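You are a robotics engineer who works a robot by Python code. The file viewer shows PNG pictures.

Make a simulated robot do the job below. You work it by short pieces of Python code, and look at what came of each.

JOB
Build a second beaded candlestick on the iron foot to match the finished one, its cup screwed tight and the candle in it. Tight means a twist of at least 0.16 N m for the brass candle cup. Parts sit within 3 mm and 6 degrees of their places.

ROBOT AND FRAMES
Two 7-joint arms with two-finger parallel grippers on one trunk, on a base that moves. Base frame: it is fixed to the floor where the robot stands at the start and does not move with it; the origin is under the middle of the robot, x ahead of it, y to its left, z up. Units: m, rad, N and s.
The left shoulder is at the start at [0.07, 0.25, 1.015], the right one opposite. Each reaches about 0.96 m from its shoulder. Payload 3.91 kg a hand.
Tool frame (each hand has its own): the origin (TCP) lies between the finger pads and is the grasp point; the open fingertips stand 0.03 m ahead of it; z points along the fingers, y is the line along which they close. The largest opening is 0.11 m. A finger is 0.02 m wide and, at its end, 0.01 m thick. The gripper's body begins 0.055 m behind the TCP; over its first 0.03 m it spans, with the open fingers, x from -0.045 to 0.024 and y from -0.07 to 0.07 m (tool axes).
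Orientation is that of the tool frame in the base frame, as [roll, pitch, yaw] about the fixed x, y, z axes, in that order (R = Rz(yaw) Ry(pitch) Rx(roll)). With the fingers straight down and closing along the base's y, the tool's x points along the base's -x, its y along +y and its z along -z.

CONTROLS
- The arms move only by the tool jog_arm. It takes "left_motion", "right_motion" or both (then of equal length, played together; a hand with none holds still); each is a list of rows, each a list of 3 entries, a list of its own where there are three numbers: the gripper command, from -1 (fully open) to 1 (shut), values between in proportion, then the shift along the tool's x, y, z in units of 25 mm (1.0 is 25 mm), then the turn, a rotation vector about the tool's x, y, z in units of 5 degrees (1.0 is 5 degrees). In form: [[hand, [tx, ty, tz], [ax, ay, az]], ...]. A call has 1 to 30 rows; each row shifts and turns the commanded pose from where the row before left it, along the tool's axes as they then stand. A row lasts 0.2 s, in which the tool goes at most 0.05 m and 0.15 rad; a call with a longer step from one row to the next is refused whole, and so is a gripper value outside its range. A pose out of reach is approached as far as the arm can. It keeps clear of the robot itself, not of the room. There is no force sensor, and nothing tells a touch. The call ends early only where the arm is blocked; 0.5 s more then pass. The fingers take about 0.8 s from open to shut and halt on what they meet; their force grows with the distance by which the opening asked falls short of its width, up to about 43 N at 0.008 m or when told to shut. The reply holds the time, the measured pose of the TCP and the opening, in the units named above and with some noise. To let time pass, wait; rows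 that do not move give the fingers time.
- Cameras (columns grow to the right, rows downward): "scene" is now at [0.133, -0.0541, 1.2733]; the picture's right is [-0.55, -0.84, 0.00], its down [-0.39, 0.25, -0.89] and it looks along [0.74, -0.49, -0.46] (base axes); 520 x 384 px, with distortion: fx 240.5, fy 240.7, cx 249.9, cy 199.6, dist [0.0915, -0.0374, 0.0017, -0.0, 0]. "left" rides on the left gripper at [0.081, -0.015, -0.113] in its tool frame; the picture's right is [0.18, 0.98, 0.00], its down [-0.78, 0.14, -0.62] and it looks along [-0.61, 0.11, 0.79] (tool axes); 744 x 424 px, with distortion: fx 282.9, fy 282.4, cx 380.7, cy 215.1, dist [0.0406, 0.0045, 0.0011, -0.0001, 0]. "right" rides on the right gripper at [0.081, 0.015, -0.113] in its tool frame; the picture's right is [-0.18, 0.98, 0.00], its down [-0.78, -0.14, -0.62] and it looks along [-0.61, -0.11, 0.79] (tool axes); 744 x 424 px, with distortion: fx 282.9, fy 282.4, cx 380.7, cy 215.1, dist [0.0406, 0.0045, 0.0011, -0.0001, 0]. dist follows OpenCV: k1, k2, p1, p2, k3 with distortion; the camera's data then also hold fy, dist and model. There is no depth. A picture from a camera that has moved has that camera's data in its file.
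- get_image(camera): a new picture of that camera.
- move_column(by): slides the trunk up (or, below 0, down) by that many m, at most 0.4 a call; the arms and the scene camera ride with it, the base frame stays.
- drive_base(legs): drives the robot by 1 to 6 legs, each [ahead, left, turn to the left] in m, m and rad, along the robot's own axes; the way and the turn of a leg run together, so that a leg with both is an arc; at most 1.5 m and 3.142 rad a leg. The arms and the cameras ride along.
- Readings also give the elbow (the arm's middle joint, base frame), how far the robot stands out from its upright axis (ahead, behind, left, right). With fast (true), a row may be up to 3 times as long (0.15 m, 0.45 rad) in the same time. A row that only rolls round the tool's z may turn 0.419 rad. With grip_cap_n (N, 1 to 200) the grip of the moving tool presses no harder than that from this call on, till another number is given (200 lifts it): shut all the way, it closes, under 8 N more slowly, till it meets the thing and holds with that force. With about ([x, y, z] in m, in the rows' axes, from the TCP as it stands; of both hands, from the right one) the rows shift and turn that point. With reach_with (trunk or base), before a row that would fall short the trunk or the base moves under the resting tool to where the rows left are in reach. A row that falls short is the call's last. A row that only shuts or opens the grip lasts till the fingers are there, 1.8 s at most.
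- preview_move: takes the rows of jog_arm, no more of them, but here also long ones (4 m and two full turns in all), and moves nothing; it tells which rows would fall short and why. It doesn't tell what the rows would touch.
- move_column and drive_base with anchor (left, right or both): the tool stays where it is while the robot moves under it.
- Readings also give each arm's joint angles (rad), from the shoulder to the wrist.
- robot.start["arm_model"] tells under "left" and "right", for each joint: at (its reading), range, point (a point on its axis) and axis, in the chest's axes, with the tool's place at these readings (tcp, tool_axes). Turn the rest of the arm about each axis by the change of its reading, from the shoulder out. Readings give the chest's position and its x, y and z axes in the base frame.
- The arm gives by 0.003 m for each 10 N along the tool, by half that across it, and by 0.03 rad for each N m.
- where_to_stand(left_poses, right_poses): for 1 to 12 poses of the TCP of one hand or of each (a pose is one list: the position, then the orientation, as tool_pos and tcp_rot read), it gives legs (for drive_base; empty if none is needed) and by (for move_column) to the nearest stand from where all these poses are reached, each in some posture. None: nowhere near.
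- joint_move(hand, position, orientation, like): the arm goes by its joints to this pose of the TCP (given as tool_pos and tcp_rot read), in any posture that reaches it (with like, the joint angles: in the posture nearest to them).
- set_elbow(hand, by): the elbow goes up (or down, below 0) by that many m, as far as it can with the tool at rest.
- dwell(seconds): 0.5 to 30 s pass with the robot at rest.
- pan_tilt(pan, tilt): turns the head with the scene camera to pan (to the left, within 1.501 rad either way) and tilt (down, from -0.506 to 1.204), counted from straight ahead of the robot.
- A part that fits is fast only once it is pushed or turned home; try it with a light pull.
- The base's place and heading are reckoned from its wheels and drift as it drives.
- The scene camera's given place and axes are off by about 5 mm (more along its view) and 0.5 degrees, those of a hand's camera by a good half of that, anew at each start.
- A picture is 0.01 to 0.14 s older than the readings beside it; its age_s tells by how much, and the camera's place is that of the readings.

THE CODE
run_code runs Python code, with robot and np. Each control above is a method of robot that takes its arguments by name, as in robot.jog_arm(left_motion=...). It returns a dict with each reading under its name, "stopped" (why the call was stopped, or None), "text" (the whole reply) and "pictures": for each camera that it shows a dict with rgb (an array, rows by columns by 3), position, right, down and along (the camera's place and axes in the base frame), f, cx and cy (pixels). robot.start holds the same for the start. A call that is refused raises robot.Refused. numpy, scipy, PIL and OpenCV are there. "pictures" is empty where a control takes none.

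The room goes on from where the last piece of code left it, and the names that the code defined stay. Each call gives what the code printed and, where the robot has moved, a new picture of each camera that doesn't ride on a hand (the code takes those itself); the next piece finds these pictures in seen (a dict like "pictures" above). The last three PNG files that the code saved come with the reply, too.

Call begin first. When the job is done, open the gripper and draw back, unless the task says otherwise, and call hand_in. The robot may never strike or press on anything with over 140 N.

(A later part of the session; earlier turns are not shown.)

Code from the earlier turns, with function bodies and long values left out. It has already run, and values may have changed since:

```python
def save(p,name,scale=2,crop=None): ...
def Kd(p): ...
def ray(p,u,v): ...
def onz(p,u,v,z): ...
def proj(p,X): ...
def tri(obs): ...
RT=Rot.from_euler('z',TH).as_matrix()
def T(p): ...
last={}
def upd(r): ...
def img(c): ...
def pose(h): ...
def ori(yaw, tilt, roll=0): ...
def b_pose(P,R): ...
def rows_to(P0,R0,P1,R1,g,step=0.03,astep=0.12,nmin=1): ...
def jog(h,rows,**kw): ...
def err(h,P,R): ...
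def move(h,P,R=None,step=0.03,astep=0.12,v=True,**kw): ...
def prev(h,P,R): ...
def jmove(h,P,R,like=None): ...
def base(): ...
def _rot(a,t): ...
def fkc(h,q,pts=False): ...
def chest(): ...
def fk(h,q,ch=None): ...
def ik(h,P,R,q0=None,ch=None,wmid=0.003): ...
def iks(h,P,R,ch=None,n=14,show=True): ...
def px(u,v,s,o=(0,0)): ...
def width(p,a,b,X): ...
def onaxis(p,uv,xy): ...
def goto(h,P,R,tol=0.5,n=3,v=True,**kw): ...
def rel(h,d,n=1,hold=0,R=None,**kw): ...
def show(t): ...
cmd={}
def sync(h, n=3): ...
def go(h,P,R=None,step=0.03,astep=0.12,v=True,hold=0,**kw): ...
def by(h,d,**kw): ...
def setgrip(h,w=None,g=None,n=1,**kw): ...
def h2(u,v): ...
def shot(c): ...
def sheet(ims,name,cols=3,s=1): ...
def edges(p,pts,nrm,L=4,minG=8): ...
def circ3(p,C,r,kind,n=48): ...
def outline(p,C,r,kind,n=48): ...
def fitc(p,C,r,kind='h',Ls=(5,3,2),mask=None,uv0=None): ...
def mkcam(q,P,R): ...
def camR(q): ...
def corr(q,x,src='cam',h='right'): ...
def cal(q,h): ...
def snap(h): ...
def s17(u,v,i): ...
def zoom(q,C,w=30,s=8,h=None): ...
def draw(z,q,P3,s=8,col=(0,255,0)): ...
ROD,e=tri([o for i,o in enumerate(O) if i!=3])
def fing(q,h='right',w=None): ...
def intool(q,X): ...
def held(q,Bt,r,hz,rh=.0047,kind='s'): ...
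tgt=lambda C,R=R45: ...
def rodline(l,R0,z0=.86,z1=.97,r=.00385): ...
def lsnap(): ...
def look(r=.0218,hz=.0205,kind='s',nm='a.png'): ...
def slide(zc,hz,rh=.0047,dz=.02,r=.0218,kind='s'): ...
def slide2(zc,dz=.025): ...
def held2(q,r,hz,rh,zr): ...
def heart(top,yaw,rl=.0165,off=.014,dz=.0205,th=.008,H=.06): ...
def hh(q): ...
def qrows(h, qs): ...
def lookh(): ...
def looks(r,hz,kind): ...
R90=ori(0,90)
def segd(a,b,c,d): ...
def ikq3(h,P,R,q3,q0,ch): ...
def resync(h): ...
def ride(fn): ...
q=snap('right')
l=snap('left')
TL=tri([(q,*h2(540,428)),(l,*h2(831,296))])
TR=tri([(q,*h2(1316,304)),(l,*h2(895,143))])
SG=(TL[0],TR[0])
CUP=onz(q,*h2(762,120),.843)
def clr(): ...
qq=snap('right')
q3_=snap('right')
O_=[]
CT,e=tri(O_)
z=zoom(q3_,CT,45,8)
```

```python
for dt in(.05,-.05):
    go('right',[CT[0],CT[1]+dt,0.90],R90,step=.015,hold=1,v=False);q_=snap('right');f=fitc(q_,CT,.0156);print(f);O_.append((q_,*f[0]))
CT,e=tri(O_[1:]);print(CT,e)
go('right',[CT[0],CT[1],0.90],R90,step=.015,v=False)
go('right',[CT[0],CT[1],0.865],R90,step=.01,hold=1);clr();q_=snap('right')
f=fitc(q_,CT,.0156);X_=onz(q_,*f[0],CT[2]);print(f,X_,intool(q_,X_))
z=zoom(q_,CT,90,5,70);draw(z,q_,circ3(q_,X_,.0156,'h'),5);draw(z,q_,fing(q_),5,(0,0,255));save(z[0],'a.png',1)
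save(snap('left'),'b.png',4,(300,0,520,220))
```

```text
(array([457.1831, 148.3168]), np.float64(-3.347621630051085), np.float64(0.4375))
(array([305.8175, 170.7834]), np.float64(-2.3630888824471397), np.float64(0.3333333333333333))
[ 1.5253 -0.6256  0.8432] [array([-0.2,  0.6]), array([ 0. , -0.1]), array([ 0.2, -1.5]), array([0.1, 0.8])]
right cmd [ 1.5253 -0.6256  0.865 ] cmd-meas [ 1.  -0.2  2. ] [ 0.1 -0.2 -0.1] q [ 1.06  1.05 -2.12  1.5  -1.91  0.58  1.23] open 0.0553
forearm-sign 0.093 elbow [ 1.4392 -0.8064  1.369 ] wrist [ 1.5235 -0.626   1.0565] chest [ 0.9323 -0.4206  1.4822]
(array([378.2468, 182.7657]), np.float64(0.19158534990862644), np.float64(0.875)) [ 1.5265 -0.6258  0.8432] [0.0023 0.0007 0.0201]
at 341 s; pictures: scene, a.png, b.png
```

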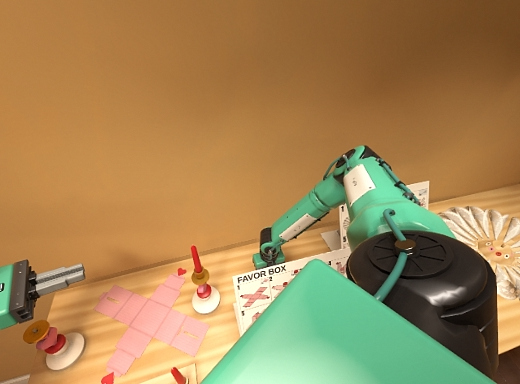

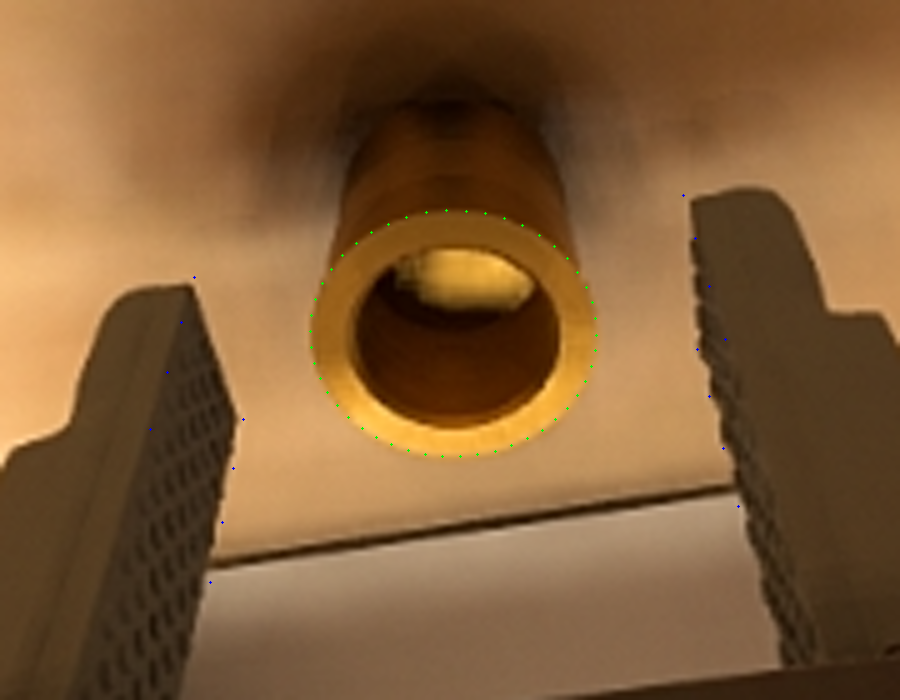

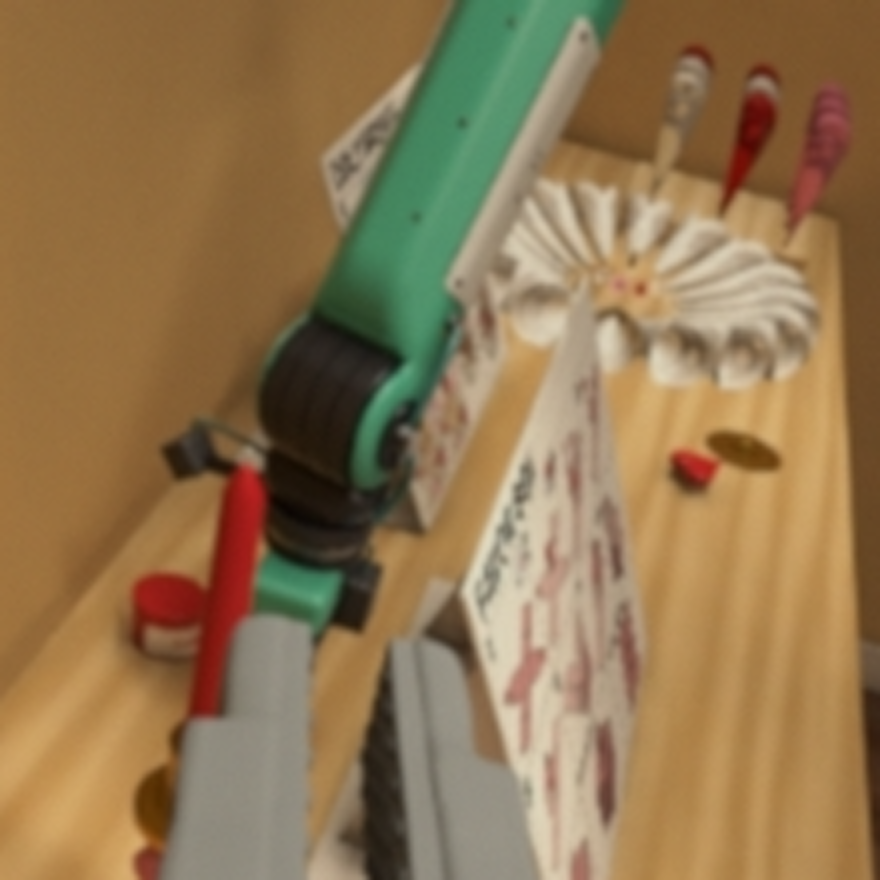

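```python
by('right',[.002,-.0006,-.018],step=.005,hold=1);clr();qa=snap('right')
setgrip('right',g=1,n=2,grip_cap_n=20);qb=snap('right')
by('right',[0,0,.03],step=.008);by('right',[0,0,.12],step=.02);clr();go('right',[CT[0],CT[1],1.22],step=.025);qc=snap('right')
for q_ in(qa,qb):
    f=fitc(q_,CT,.0156);print(f,intool(q_,onz(q_,*f[0],.845)))
Ct=intool(qb,onz(qb,*f[0],.845))
print(fitc(qc,qc['tool'][0]+qc['tool'][1]@Ct,.0156))
sheet([zoom(q_,(378,195),55,5)[0] for q_ in(qa,qb,qc)],'a.png',3)
save(snap('left'),'b.png',2)
```

```text
right cmd [ 1.5273 -0.6262  0.847 ] cmd-meas [-2.1 -0.9  0.8] [ 0.1 -0.1 -0.1] q [ 1.02  1.01 -2.12  1.43 -1.88  0.56  1.2 ] open 0.0553
forearm-sign 0.092 elbow [ 1.4409 -0.7957  1.3561] wrist [ 1.527  -0.6253  1.0385] chest [ 0.9322 -0.4206  1.4822]
right opening 0.0316
right cmd [ 1.5273 -0.6262  0.877 ] cmd-meas [1.7 1.5 1.7] [ 0.2  0.1 -0.2] q [ 1.08  1.07 -2.12  1.52 -1.92  0.6   1.23] open 0.0316
right cmd [ 1.5273 -0.6262  0.997 ] cmd-meas [0.2 1.8 1.7] [ 0.1  0.1 -0.2] q [ 1.29  1.29 -2.09  1.82 -1.91  0.84  1.19] open 0.0316
forearm-sign 0.158 elbow [ 1.4058 -0.873   1.439 ] wrist [ 1.5244 -0.6274  1.1882] chest [ 0.9324 -0.4203  1.4827]
right cmd [ 1.5253 -0.6256  1.22  ] cmd-meas [-0.   2.8  0.7] [ 0.2  0.1 -0.2] q [ 1.54  1.56 -1.75  2.11 -1.69  1.39  1.08] open 0.0316
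(array([379.1836, 210.4945]), np.float64(-3.236835992385498), np.float64(0.45833333333333326)) [-0.0022  0.0003  0.0009]
(array([379.8735, 207.0589]), np.float64(0.21723720867878019), np.float64(0.7916666666666667)) [-0.0003  0.001   0.0012]
(array([379.8357, 207.1246]), np.float64(-0.6499783486081528), np.float64(0.7291666666666667))
at 349 s; pictures: scene, a.png, b.png
```

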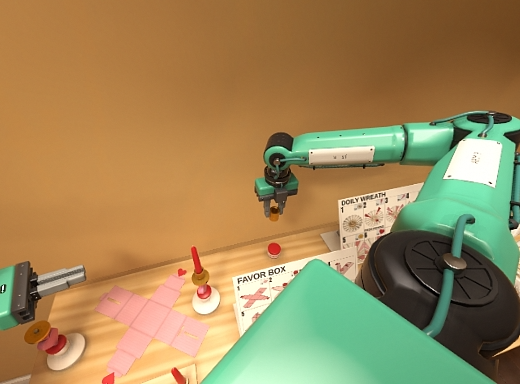

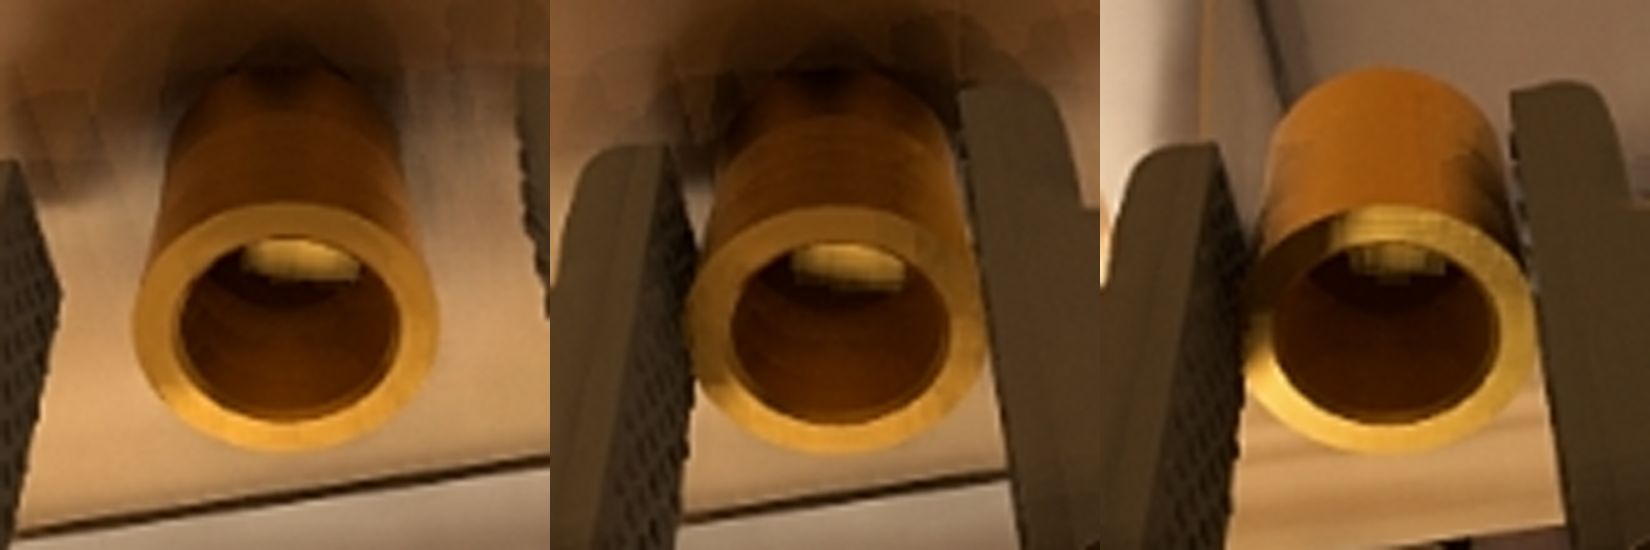

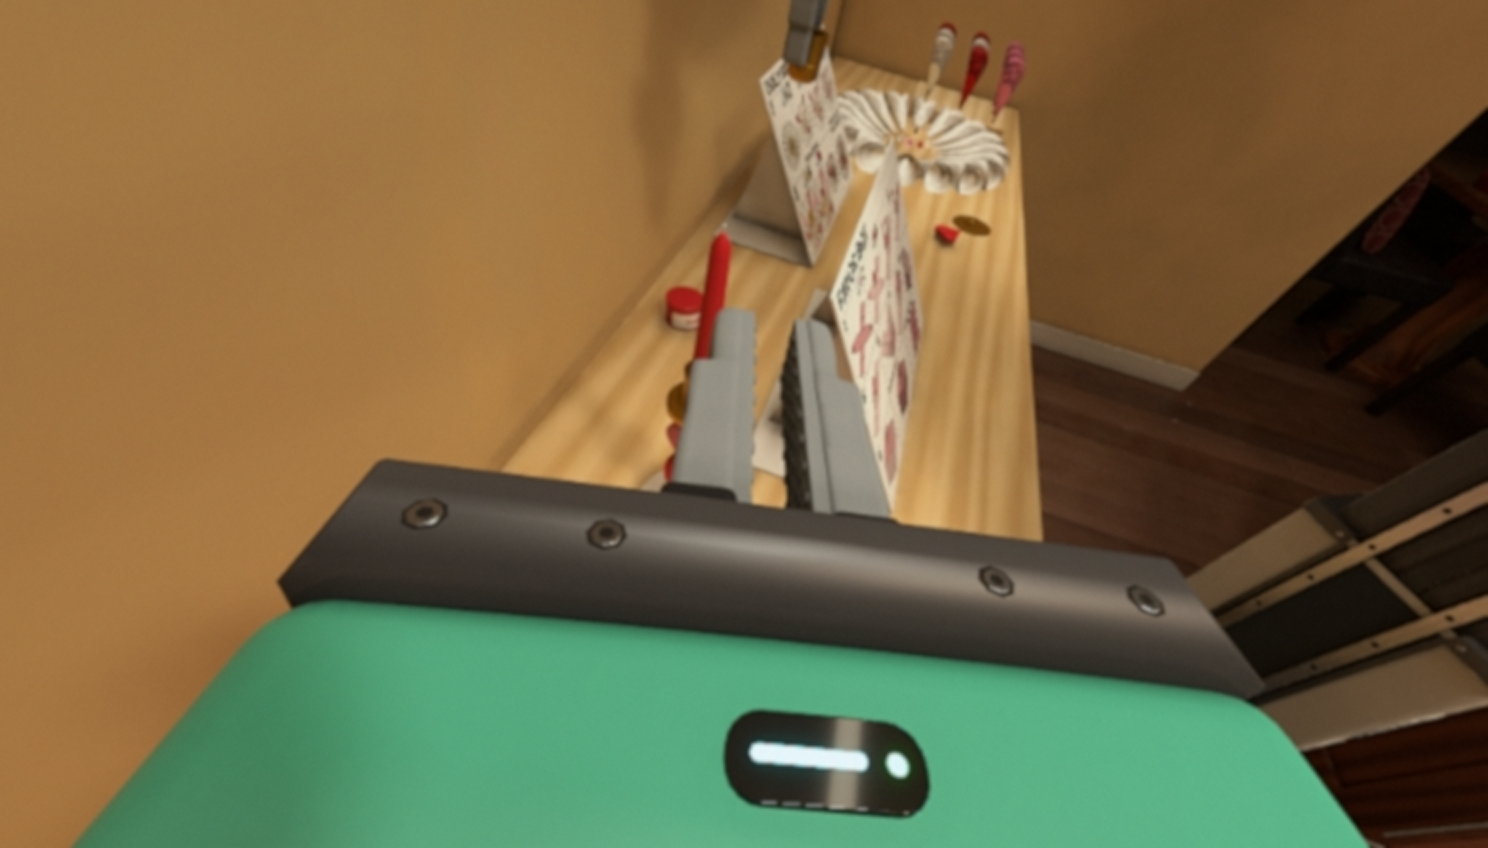

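```python
go('left',[1.31,0.04,1.47],ori(5,30))
go('right',[1.46,-0.47,1.42],ori(30,90))
ride(lambda:robot.drive_base(legs=[[0,0,-0.523],[-0.18,0,0]]))
b_,a_=base()
ride(lambda:robot.drive_base(legs=[[float(0.755-b_[0]),float(0.17-b_[1]),float(-a_)]]))
upd(robot.pan_tilt(pan=-0.1,tilt=0.55))
ride(lambda:robot.move_column(by=-0.27))
save(img('scene'),'a.png')
print(last['left_joint angles'],last['right_joint angles'])
```

```text
left cmd [1.31 0.04 1.47] cmd-meas [-1.2  1.1  1. ] [-0.  -0.1  0.1] q [ 2.45  1.03 -2.34  2.31  0.89 -0.65 -1.88] open 0.0093
right cmd [ 1.46 -0.47  1.42] cmd-meas [-1.9 -0.7 -0.6] [ 0.2 -0.3 -0.1] q [ 1.85  1.16 -1.5   2.18 -1.29  1.77  1.04] open 0.0316
(array([ 0.7375, -0.4196,  0.    ]), -0.010000000000000009) chest [ 0.7414 -0.4216  1.4838] L [ 1.3015 -0.2167  1.4703] R [ 1.1763 -0.7319  1.4218]
(array([0.7586, 0.1883, 0.    ]), 0.006000000000000005) chest [0.7647 0.1933 1.4842] L [1.3205 0.4062 1.4676] R [ 1.2036 -0.1116  1.4202]
(array([0.7598, 0.1868, 0.    ]), 0.008000000000000007) chest [0.7623 0.1872 1.2131] L [1.3198 0.4021 1.2   ] R [ 1.2038 -0.1146  1.1516]
[2.468, 1.031, -2.337, 2.306, 0.913, -0.648, -1.895] [1.85, 1.161, -1.503, 2.176, -1.295, 1.773, 1.044]
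at 367 s; pictures: scene, a.png
```

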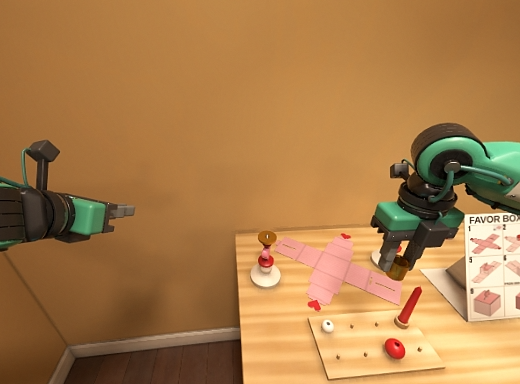

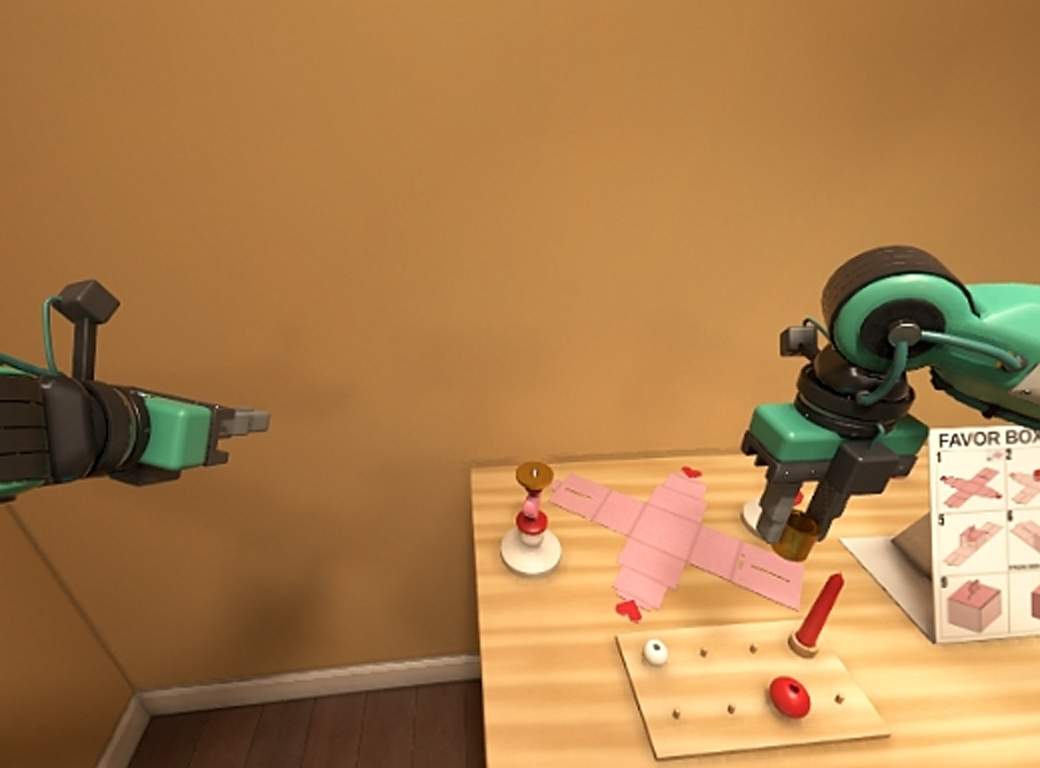

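```python
sync('right',2);sync('left',2)
go('left',[1.44,0.30,1.02],ori(-50,5))
go('left',[1.505,0.19,0.94],ori(-60,-8),hold=1)
go('right',[1.36,0.02,1.12],ori(0,70))
go('right',[1.42,0.078,1.07],ori(0,60),hold=1);w1=snap('right')
go('right',[1.46,0.03,1.07],ori(0,70),hold=1);w2=snap('right')
go('right',[1.47,0.078,1.08],R90,hold=1);w3=snap('right')
l=snap('left')
zz=[zoom(q_,ROD,50,5) for q_ in(w1,w2,w3)];print([z[1] for z in zz])
sheet([draw(z,q_,circ3(q_,ROD,.003,'h',12),5)[0] for z,q_ in zip(zz,(w1,w2,w3))],'a.png',3);save(l,'b.png')
```

```text
left cmd [1.44 0.3  1.02] cmd-meas [ 0.9 -1.5 -0.4] [-0.2  0.2  0.1] q [ 1.06  0.84 -1.34  1.78 -0.4  -0.03 -1.53] open 0.0093
left cmd [1.505 0.19  0.94 ] cmd-meas [-0.6 -0.8 -1.1] [-0.2  0.1 -0.1] q [ 0.74  0.32 -0.89  1.2  -0.48  0.47 -1.9 ] open 0.0093
right cmd [1.36 0.02 1.12] cmd-meas [-1.8  1.4  1.3] [-0.1 -0.1  0. ] q [ 1.76  0.75 -1.57  1.92 -1.72  1.51  1.19] open 0.0316
right cmd [1.42  0.078 1.07 ] cmd-meas [ 0.5 -0.6  2.4] [ 0.1 -0.1  0.2] q [ 1.66  0.58 -1.63  1.8  -2.    1.38  1.28] open 0.0316
right cmd [1.46 0.03 1.07] cmd-meas [-1.5 -0.3  1.1] [-0.1  0.1  0.1] q [ 1.68  0.6  -1.62  1.59 -1.78  1.38  1.02] open 0.0316
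right cmd [1.47  0.078 1.08 ] cmd-meas [-1.2 -0.6  0.7] [0.1 0.3 0.1] q [ 1.67  0.38 -1.58  1.23 -1.5   1.62  0.86] open 0.0316
[(329, 80), (273, 126), (329, 88)]
at 383 s; pictures: scene, a.png, b.png
```

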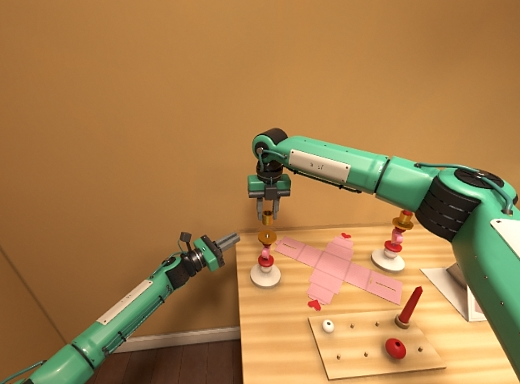

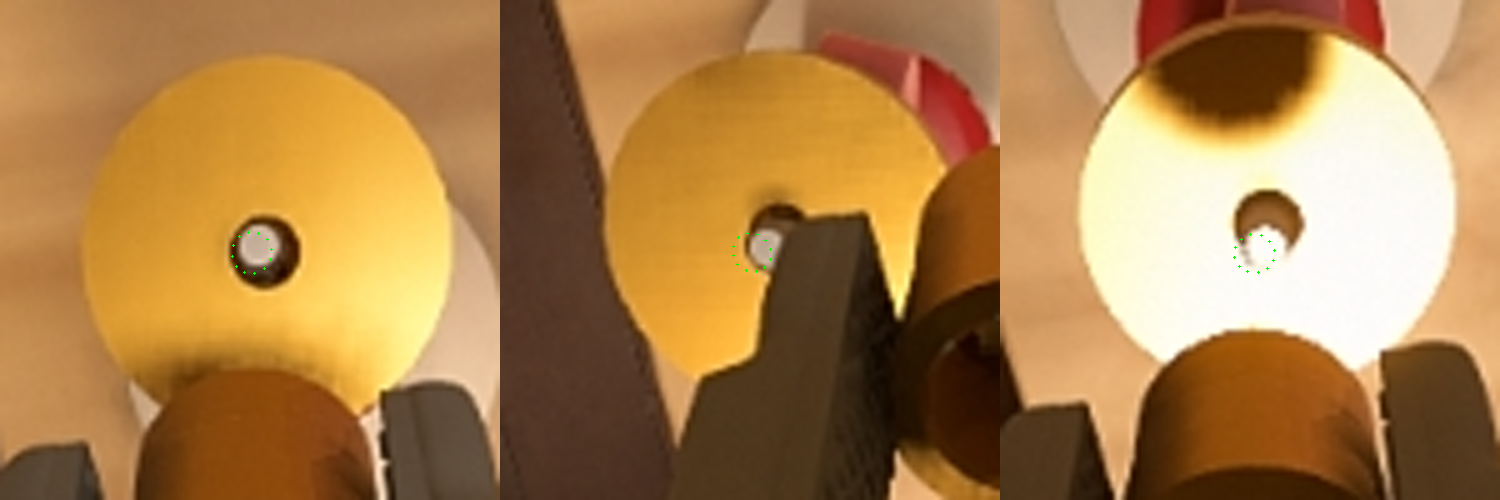

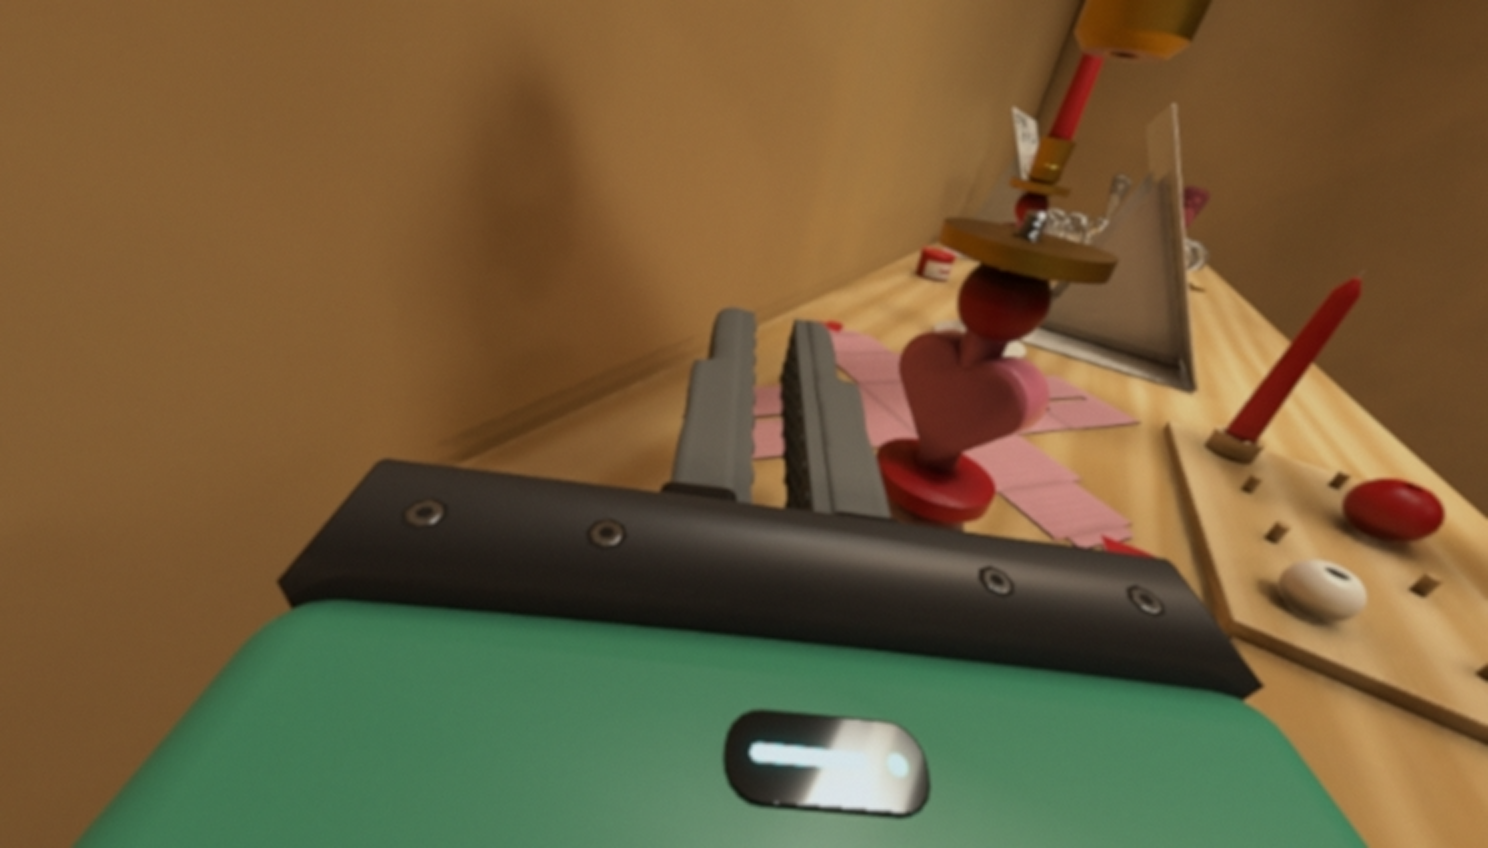

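```python
Os=[(w1,*px(257,245,5,(329,80))),(w2,*px(768-500,247,5,(273,126))),(w3,*px(1266-1000,244,5,(329,88)))]
print(tri(Os),[onz(*o_,.9872) for o_ in Os])
ROD=np.mean([onz(*o_,.9872) for o_ in Os],0)
ims=[];SP=[]
for yw in(0,90,180):
    go('right',[ROD[0],ROD[1],1.065],ori(yw,90),hold=2,astep=.15);q_=snap('right');l=snap('left');SP.append((q_,l))
    z=zoom(l,(545,75),55,5,70);ims.append(z[0]);print(z[1],q_['tool'][0])
sheet(ims,'a.png',3)
sheet([zoom(s[0],(378,170),55,5,70)[0] for s in SP],'b.png',3)
```

```text
(array([1.4709, 0.0759, 0.9859]), [array([1.2, 0.4]), array([-0.9, -0.3]), array([-0.2, -0. ])]) [array([1.4712, 0.0766, 0.9872]), array([1.4707, 0.0749, 0.9872]), array([1.4714, 0.0756, 0.9872])]
right cmd [1.4711 0.0757 1.065 ] cmd-meas [-1.6 -2.9  1.8] [0.1 0.5 0.2] q [ 1.65  0.38 -1.59  1.24 -1.51  1.6   0.86] open 0.0316
(490, 5) [1.4729 0.0784 1.0636]
right cmd [1.4711 0.0757 1.065 ] cmd-meas [ 0.  -0.2  0.9] [ 0.2 -0.1  0.3] q [ 1.64  0.38 -1.56  1.23 -1.53  1.63 -0.71] open 0.0316
(490, 5) [1.4718 0.0768 1.0649]
right cmd [1.4711 0.0757 1.065 ] cmd-meas [-2.5 -1.  -0.2] [0.2 0.3 0.1] q [ 1.62  0.38 -1.53  1.23 -1.56  1.63 -2.28] open 0.0316
(490, 5) [1.4738 0.0773 1.0653]
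at 389 s; pictures: scene, a.png, b.png
```

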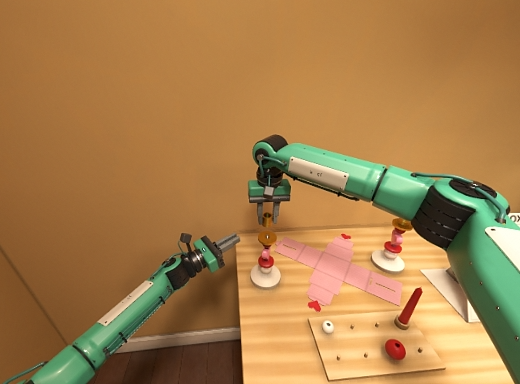

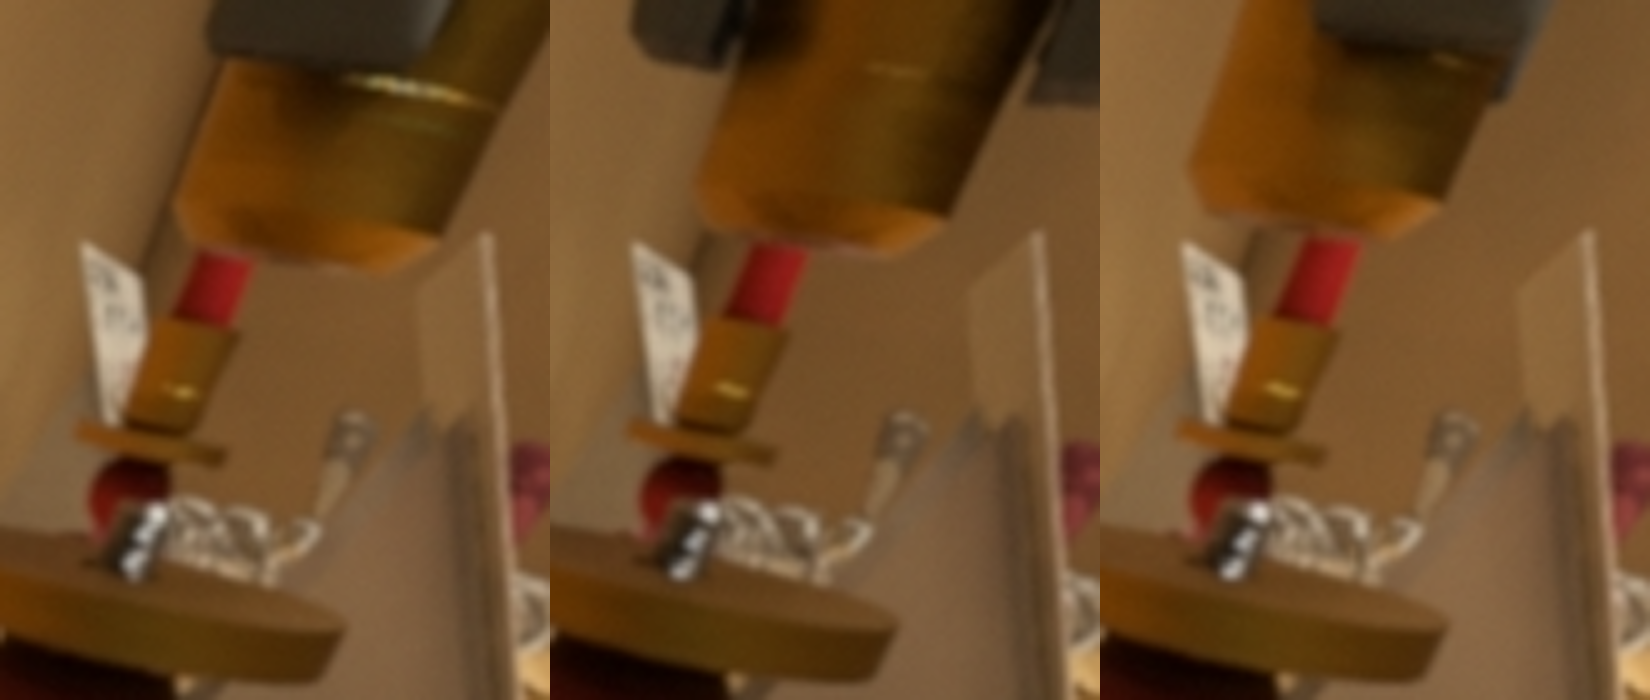

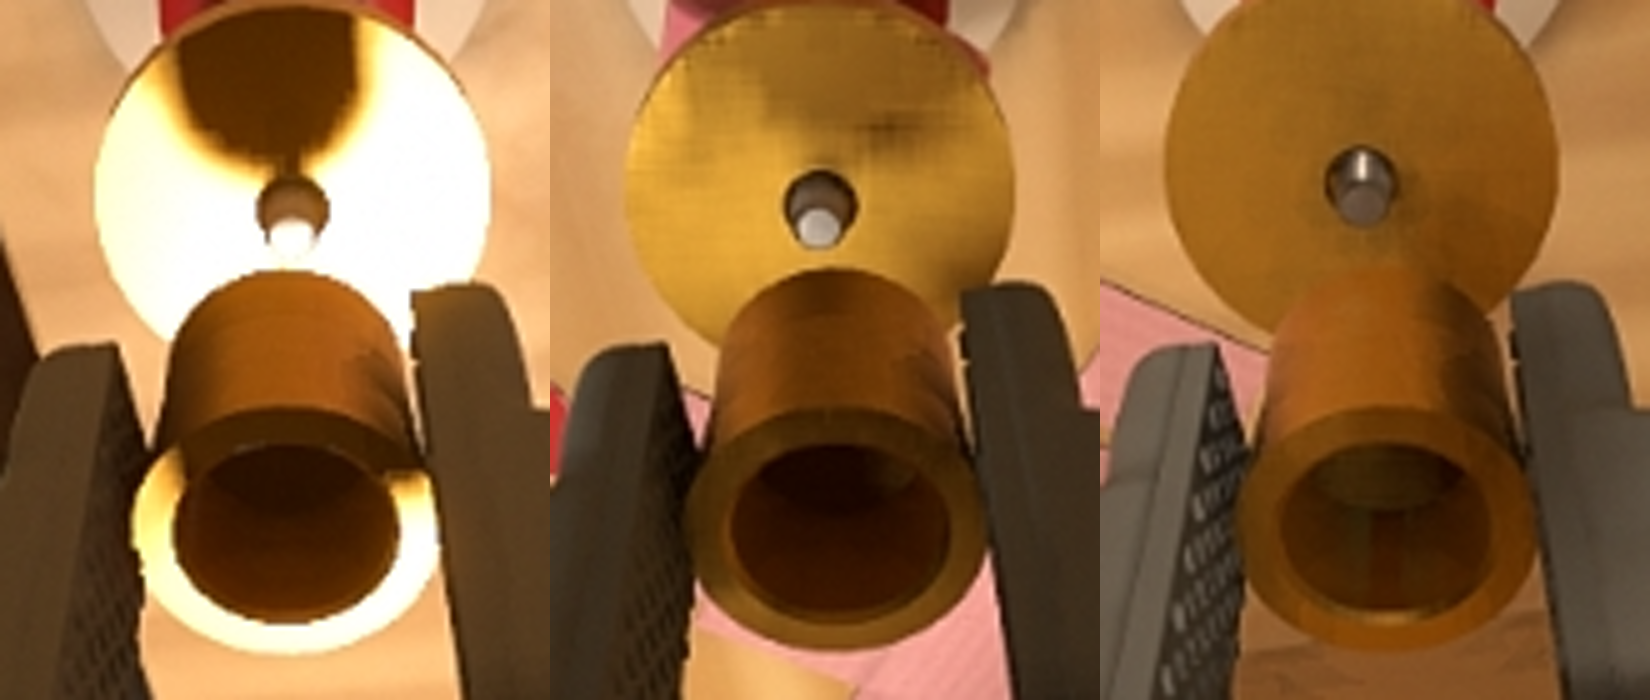

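```python
def lfix(l):
    c=dict(LB);c['rgb']=l['rgb'];return c
l=SP[2][1];LB=dict(l);uvr=px(145,503,5,(490,5));o,r=ray(l,*uvr);sh=ROD-(o+r*((ROD-o)@r));LB['position']=l['position']+sh;print('shift',sh,LB['position'])
def cupedges(l,C,zs,r0):
    # silhouette rays of the cup at heights zs -> offsets across the view from the vertical through C
    side=np.cross([0,0,1],C-l['position']);side/=np.linalg.norm(side);out=[]
    for sg in(-1,1):
        off=np.full(len(zs),sg*r0);P=np.c_[np.tile(C[:2],(len(zs),1)),zs]
        for L in(7,3):
            e=proj(l,P+side*off[:,None]);e2=proj(l,P+side*(off[:,None]+.001));t=np.gradient(e,axis=0);t/=np.linalg.norm(t,axis=1)[:,None];nr=np.c_[t[:,1],-t[:,0]];sc=np.sum((e2-e)*nr,1)
            _,ok,d=edges(l,e,nr,L,3);m=off+d/sc*.001;off=np.full(len(zs),np.median(m))
        out.append(m)
    return np.array(out),side
ims=[]
for (q_,l),yw,n0 in zip(SP,(0,90,180),(-.003,0,.006)):
    l=lfix(l);C=ROD+[n0,0,0];zs=np.linspace(1.024,1.031,8)
    m,side=cupedges(l,C,zs,.0148);cen=m.mean(0)+n0*side[0]
    print(yw,'centre across',np.round(cen*1000,1),'radius',np.round((m[1]-m[0])/2*1000,1),'tool across',np.round((q_['tool'][0]-ROD)@side*1000,1),side,'tool z',q_['tool'][1][:,2])
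    f=fitc(q_,ROD,.003);print('   rod by right cam rel tool',f and (onz(q_,*f[0],ROD[2])-q_['tool'][0])*1000,f)
    Cc=ROD+side*np.median(cen);z=zoom(l,(545,75),55,5,70);draw(z,l,np.r_[circ3(l,[Cc[0],Cc[1],1.018],.0145,'h'),circ3(l,ROD,.003,'h',12)],5);ims.append(z[0])
sheet(ims,'a.png',3)
```

```text
shift [ 0.0014  0.0004 -0.0043] [1.458  0.3038 1.003 ]
0 centre across [-4.3 -4.3 -4.3 -3.7 -4.3 -4.3 -4.3 -4.3] radius [15.  15.  15.1 15.8 15.1 15.1 15.  15.1] tool across 2.0 [ 0.999   0.0444 -0.    ] tool z [ 0.0078 -0.0019 -1.    ]
   rod by right cam rel tool [ -3.3981  -1.6893 -76.445 ] (array([380.9735, 148.6255]), np.float64(1.1591223713981382), np.float64(0.6041666666666666))
90 centre across [0.4 0.4 0.3 0.4 0.5 0.4 0.5 0.4] radius [14.5 14.5 14.3 14.5 14.5 14.5 14.6 14.5] tool across 0.7 [ 0.9983  0.0575 -0.    ] tool z [-0.0022 -0.0029 -1.    ]
   rod by right cam rel tool [ -1.536   -1.5295 -77.6996] (array([376.2679, 145.088 ]), np.float64(-0.2594968634773761), np.float64(1.0))
180 centre across [7.1 7.1 7.1 7.2 7.1 7.2 7.2 7. ] radius [14.9 14.9 14.8 15.  14.9 15.  15.  14.9] tool across 2.8 [ 0.9965  0.0836 -0.    ] tool z [ 0.0052 -0.0038 -1.    ]
   rod by right cam rel tool [ -1.8927  -2.4    -78.1092] (array([374.2805, 140.3081]), np.float64(0.9001403418306485), np.float64(0.5833333333333334))
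at 389 s; pictures: a.png
```

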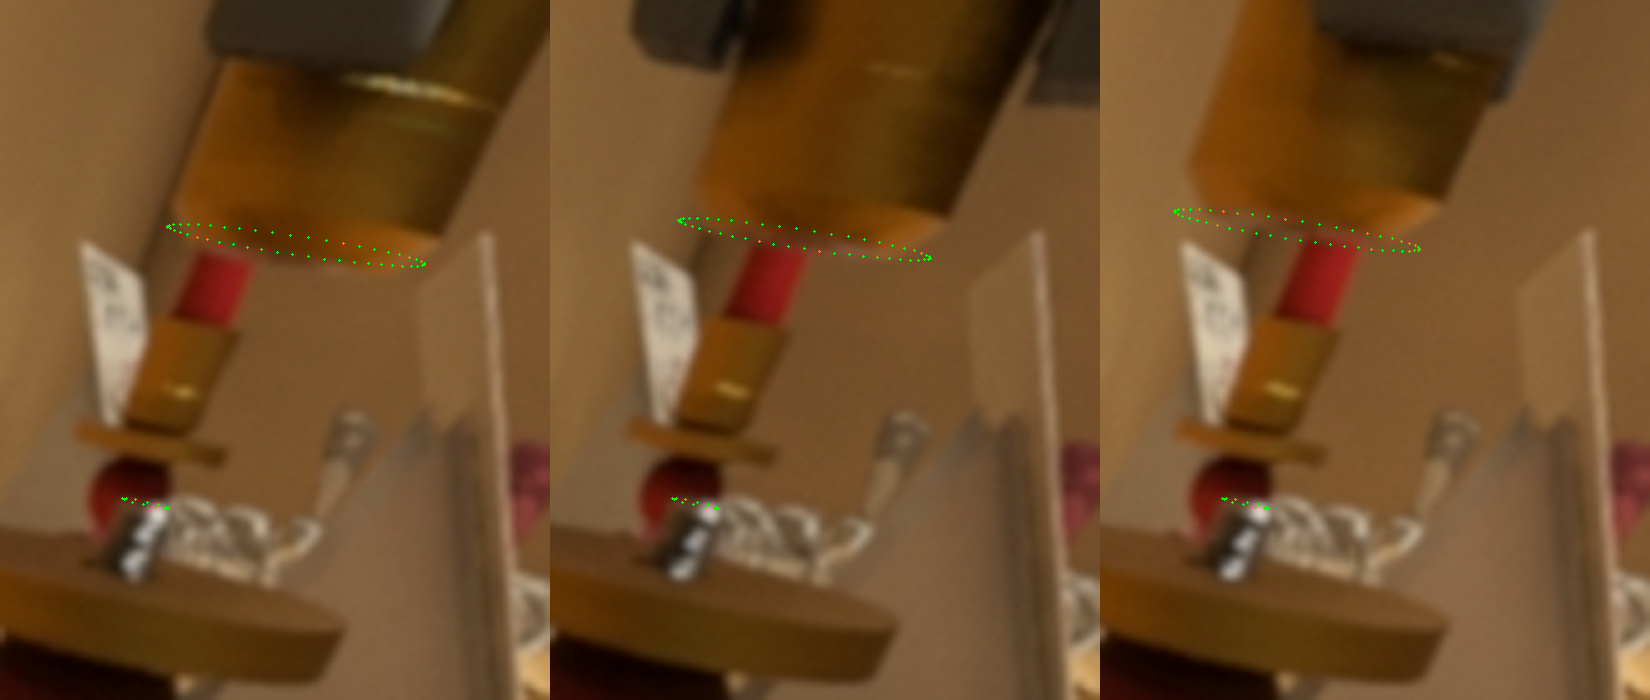

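```python
Ca=np.array([-.0053,.0005,0]);CB=.0465
def cuplook(nm='a.png',show=True):
    q_=snap('right');l=lfix(snap('left'));Pt,Rt=q_['tool'];B=Pt+Rt@(Ca+[0,0,CB])
    m,side=cupedges(l,B,np.linspace(B[2]+.006,B[2]+.012,8),.0149);cen=np.median(m.mean(0))+(B-ROD)@side
    f=fitc(q_,[ROD[0],ROD[1],.9795],.029);pc=onz(q_,*f[0],.9795) if f else ROD
    print('cup bottom-rod by pose',np.round((B-ROD)*1000,1),'left across',round(cen*1000,1),'r',np.round(np.median(m[1]-m[0])/2*1000,1),'| cup-pan',np.round((B-pc)[:2]*1000,1),f and round(f[2],2),'rim px',fitc(q_,Pt+Rt@(Ca+[0,0,.008]),.0162)[0],'cmd-meas',np.round(err('right',*cmd['right'])[0],1))
    if show:
        z=zoom(l,(522,105),55,6,50);draw(z,l,np.r_[circ3(l,ROD,.003,'h',12)],6);z2=zoom(q_,(378,180),55,6,50)
        sheet([z[0],z2[0]],nm,2)
    return q_,l
by('right',[-.0070,-.0027,-.004],hold=2);q_,l=cuplook('b.png')
f=fitc(q_,ROD,.003);print(f,f and (q_['tool'][0]+q_['tool'][1]@(Ca+[0,0,CB])-onz(q_,*f[0],ROD[2]))*1000)
by('right',[0,0,-.022],step=.006,hold=2);q_,l=cuplook()
```

```text
right cmd [1.4641 0.073  1.061 ] cmd-meas [-2.1  0.5 -0.6] [0.2 0.1 0.1] q [ 1.61  0.4  -1.53  1.27 -1.56  1.63 -2.26] open 0.0316
cup bottom-rod by pose [ 0.5 -2.9 27.6] left across -0.2 r 14.7 | cup-pan [ 2.2 -2.1] 0.38 rim px [379.8359 206.997 ] cmd-meas [-2.1  0.5 -0.6]
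(array([384.0064, 149.0831]), np.float64(0.5092868247845838), np.float64(0.5)) [ 1.5279 -3.2068 27.6355]
right cmd [1.4641 0.073  1.039 ] cmd-meas [-3.1  1.   0.5] [0.2 0.1 0.1] q [ 1.58  0.4  -1.55  1.27 -1.58  1.59 -2.26] open 0.0316
cup bottom-rod by pose [ 1.4 -2.7  4.4] left across 1.2 r 14.8 | cup-pan [ 2.1 -2.3] 0.52 rim px [379.8524 206.948 ] cmd-meas [-3.1  1.   0.5]
at 392 s; pictures: scene, b.png, a.png
```

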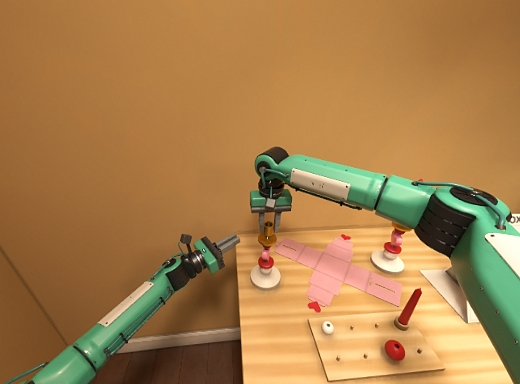

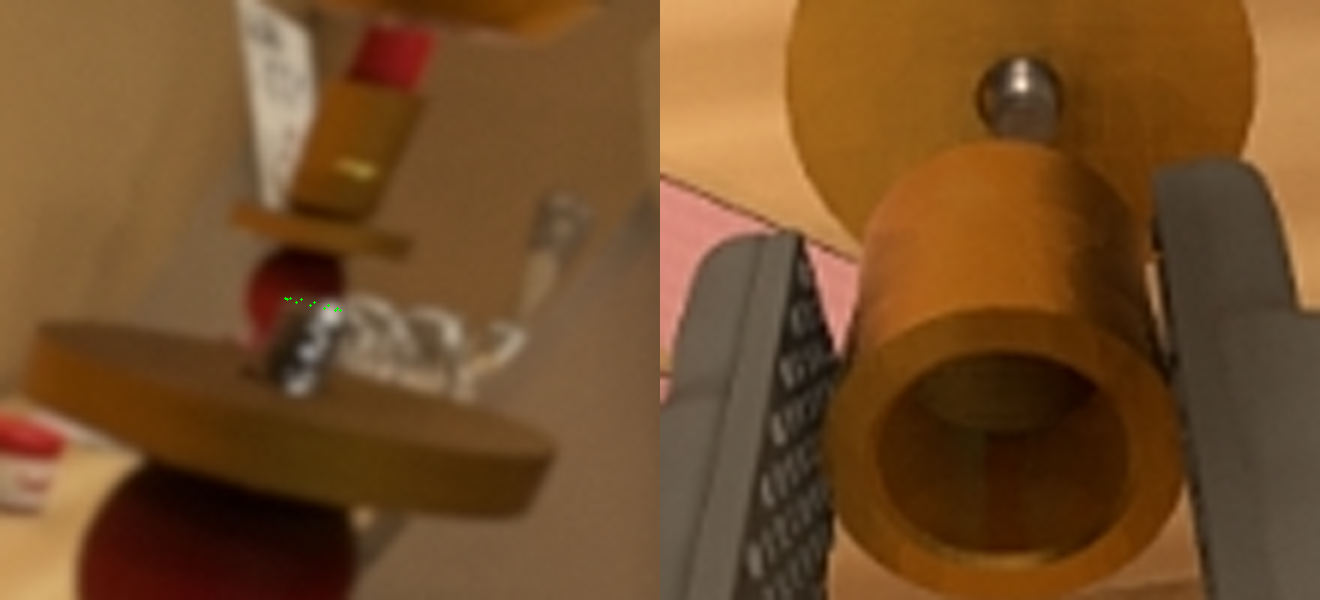

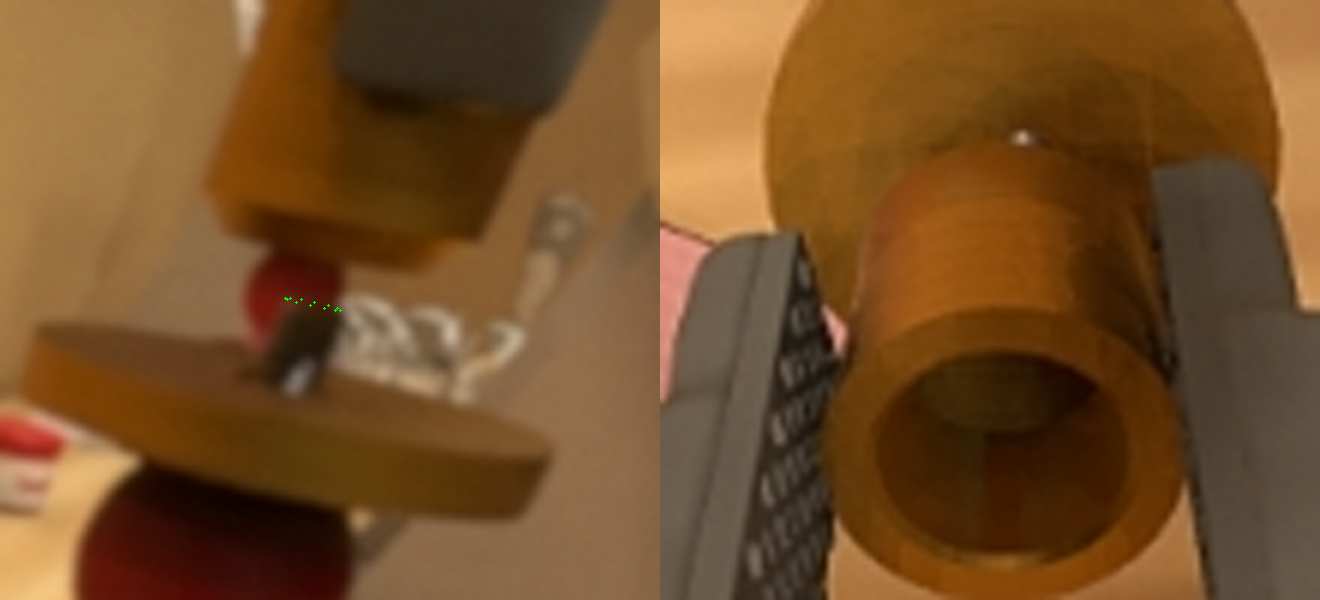

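```python
by('right',[-.0011,.0019,-.001],hold=2);q_,l=cuplook()
```

```text
right cmd [1.463  0.0749 1.038 ] cmd-meas [-2.7 -0.4  0. ] [0.2 0.1 0.1] q [ 1.58  0.4  -1.55  1.28 -1.58  1.59 -2.26] open 0.0316
cup bottom-rod by pose [-0.2  0.2  3.7] left across -0.3 r 14.7 | cup-pan [ 3.3 -0.4] 0.46 rim px [379.7906 206.9491] cmd-meas [-2.7 -0.4  0. ]
at 392 s; pictures: scene, a.png
```

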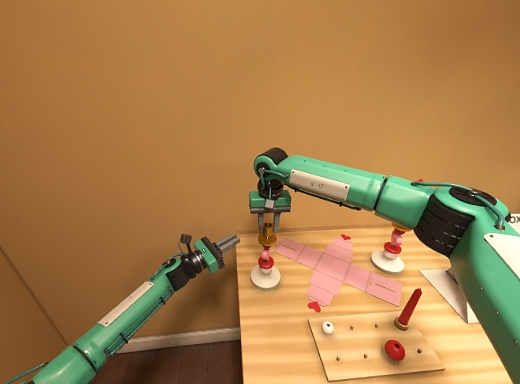

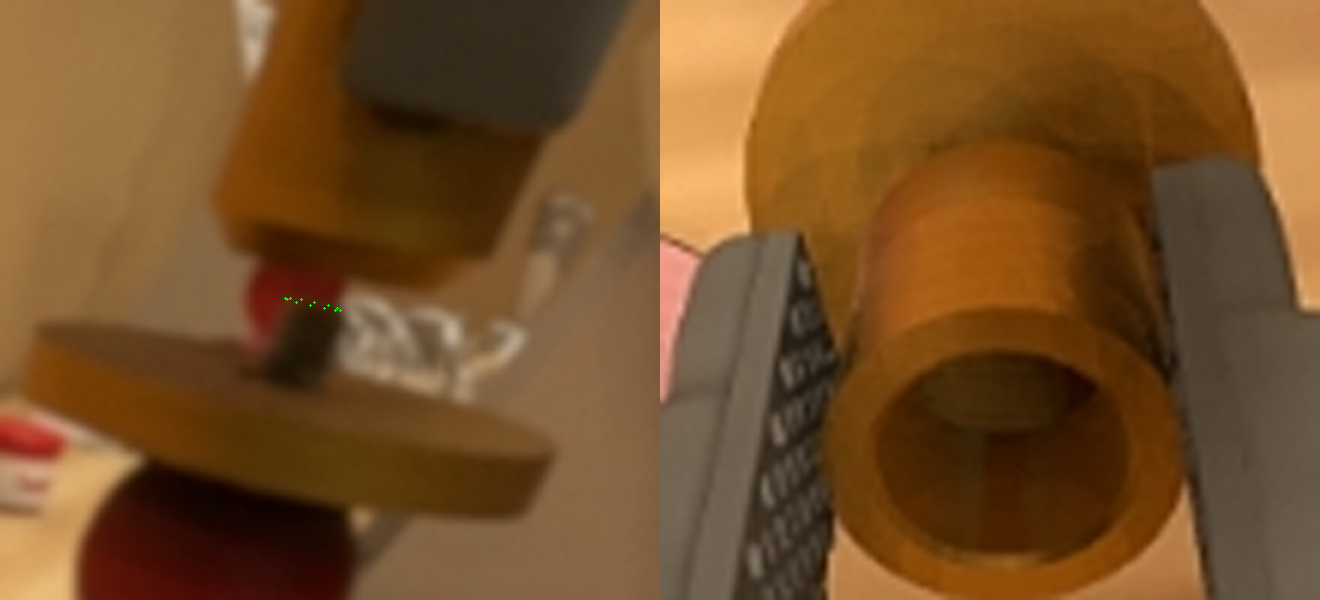

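```python
def cupz(l,z0,dn=0):
    # height of the cup's lower face edge (near side, left of the rod) in the left picture
    a=np.radians(np.r_[np.linspace(20,55,8),np.linspace(125,160,8)])+np.radians(3)
    out=[]
    for z in (z0,):
        for L in(4,2):
            P=np.c_[ROD[0]+dn+.0105*np.cos(a),ROD[1]+.0105*np.sin(a),np.full(len(a),z)];e=proj(l,P);e2=proj(l,P+[0,0,.001]);nr=(e2-e);sc=np.linalg.norm(nr,axis=1);nr/=sc[:,None]
            _,ok,d=edges(l,e,nr,L,3);z=z+np.median(d/sc)*.001
    return z
ims=[]
for i in range(6):
    if i: by('right',[0,0,-.0015],hold=1,v=False)
    q_,l=cuplook(show=False);print('   cmd z',cmd['right'][0][2],'cup z',round(cupz(l,(q_['tool'][0][2]-CB)),4))
    ims.append(zoom(l,(522,105),45,6,35)[0])
sheet(ims,'a.png',3)
```

```text
cup bottom-rod by pose [-0.2  0.2  3.7] left across -0.3 r 14.8 | cup-pan [-0.3 -0.1] 0.38 rim px [379.7769 206.9396] cmd-meas [-2.7 -0.4  0. ]
   cmd z 1.038 cup z 0.9909
cup bottom-rod by pose [-0.1  0.8  2. ] left across -0.8 r 14.7 | cup-pan [-0.8  0.4] 0.25 rim px [379.76   206.9609] cmd-meas [-2.8 -0.3  0.3]
   cmd z 1.0365 cup z 0.9896
cup bottom-rod by pose [0.4 0.5 1.8] left across -0.3 r 14.8 | cup-pan [ 1.  -0.7] 0.25 rim px [379.7975 206.947 ] cmd-meas [-3.3  0.  -1. ]
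   cmd z 1.035 cup z 0.9894
cup bottom-rod by pose [-0.7 -0.2  0.3] left across -1.3 r 14.7 | cup-pan [ 0.4 -1.2] 0.29 rim px [379.7871 206.9702] cmd-meas [-2.8  0.1 -0.6]
   cmd z 1.0334999999999999 cup z 0.9871
cup bottom-rod by pose [-1.2 -0.5 -1.4] left across -1.0 r 14.8 | cup-pan [ 1.3 -1.3] 0.35 rim px [379.7657 206.9654] cmd-meas [-1.8  0.8 -0.3]
   cmd z 1.0319999999999998 cup z 0.9858
cup bottom-rod by pose [-1.3  0.1 -2.8] left across -1.3 r 14.7 | cup-pan [2.5 0.2] 0.42 rim px [379.8539 206.8275] cmd-meas [-1.8 -0.8 -0.5]
   cmd z 1.0304999999999997 cup z 0.984
at 395 s; pictures: scene, a.png
```

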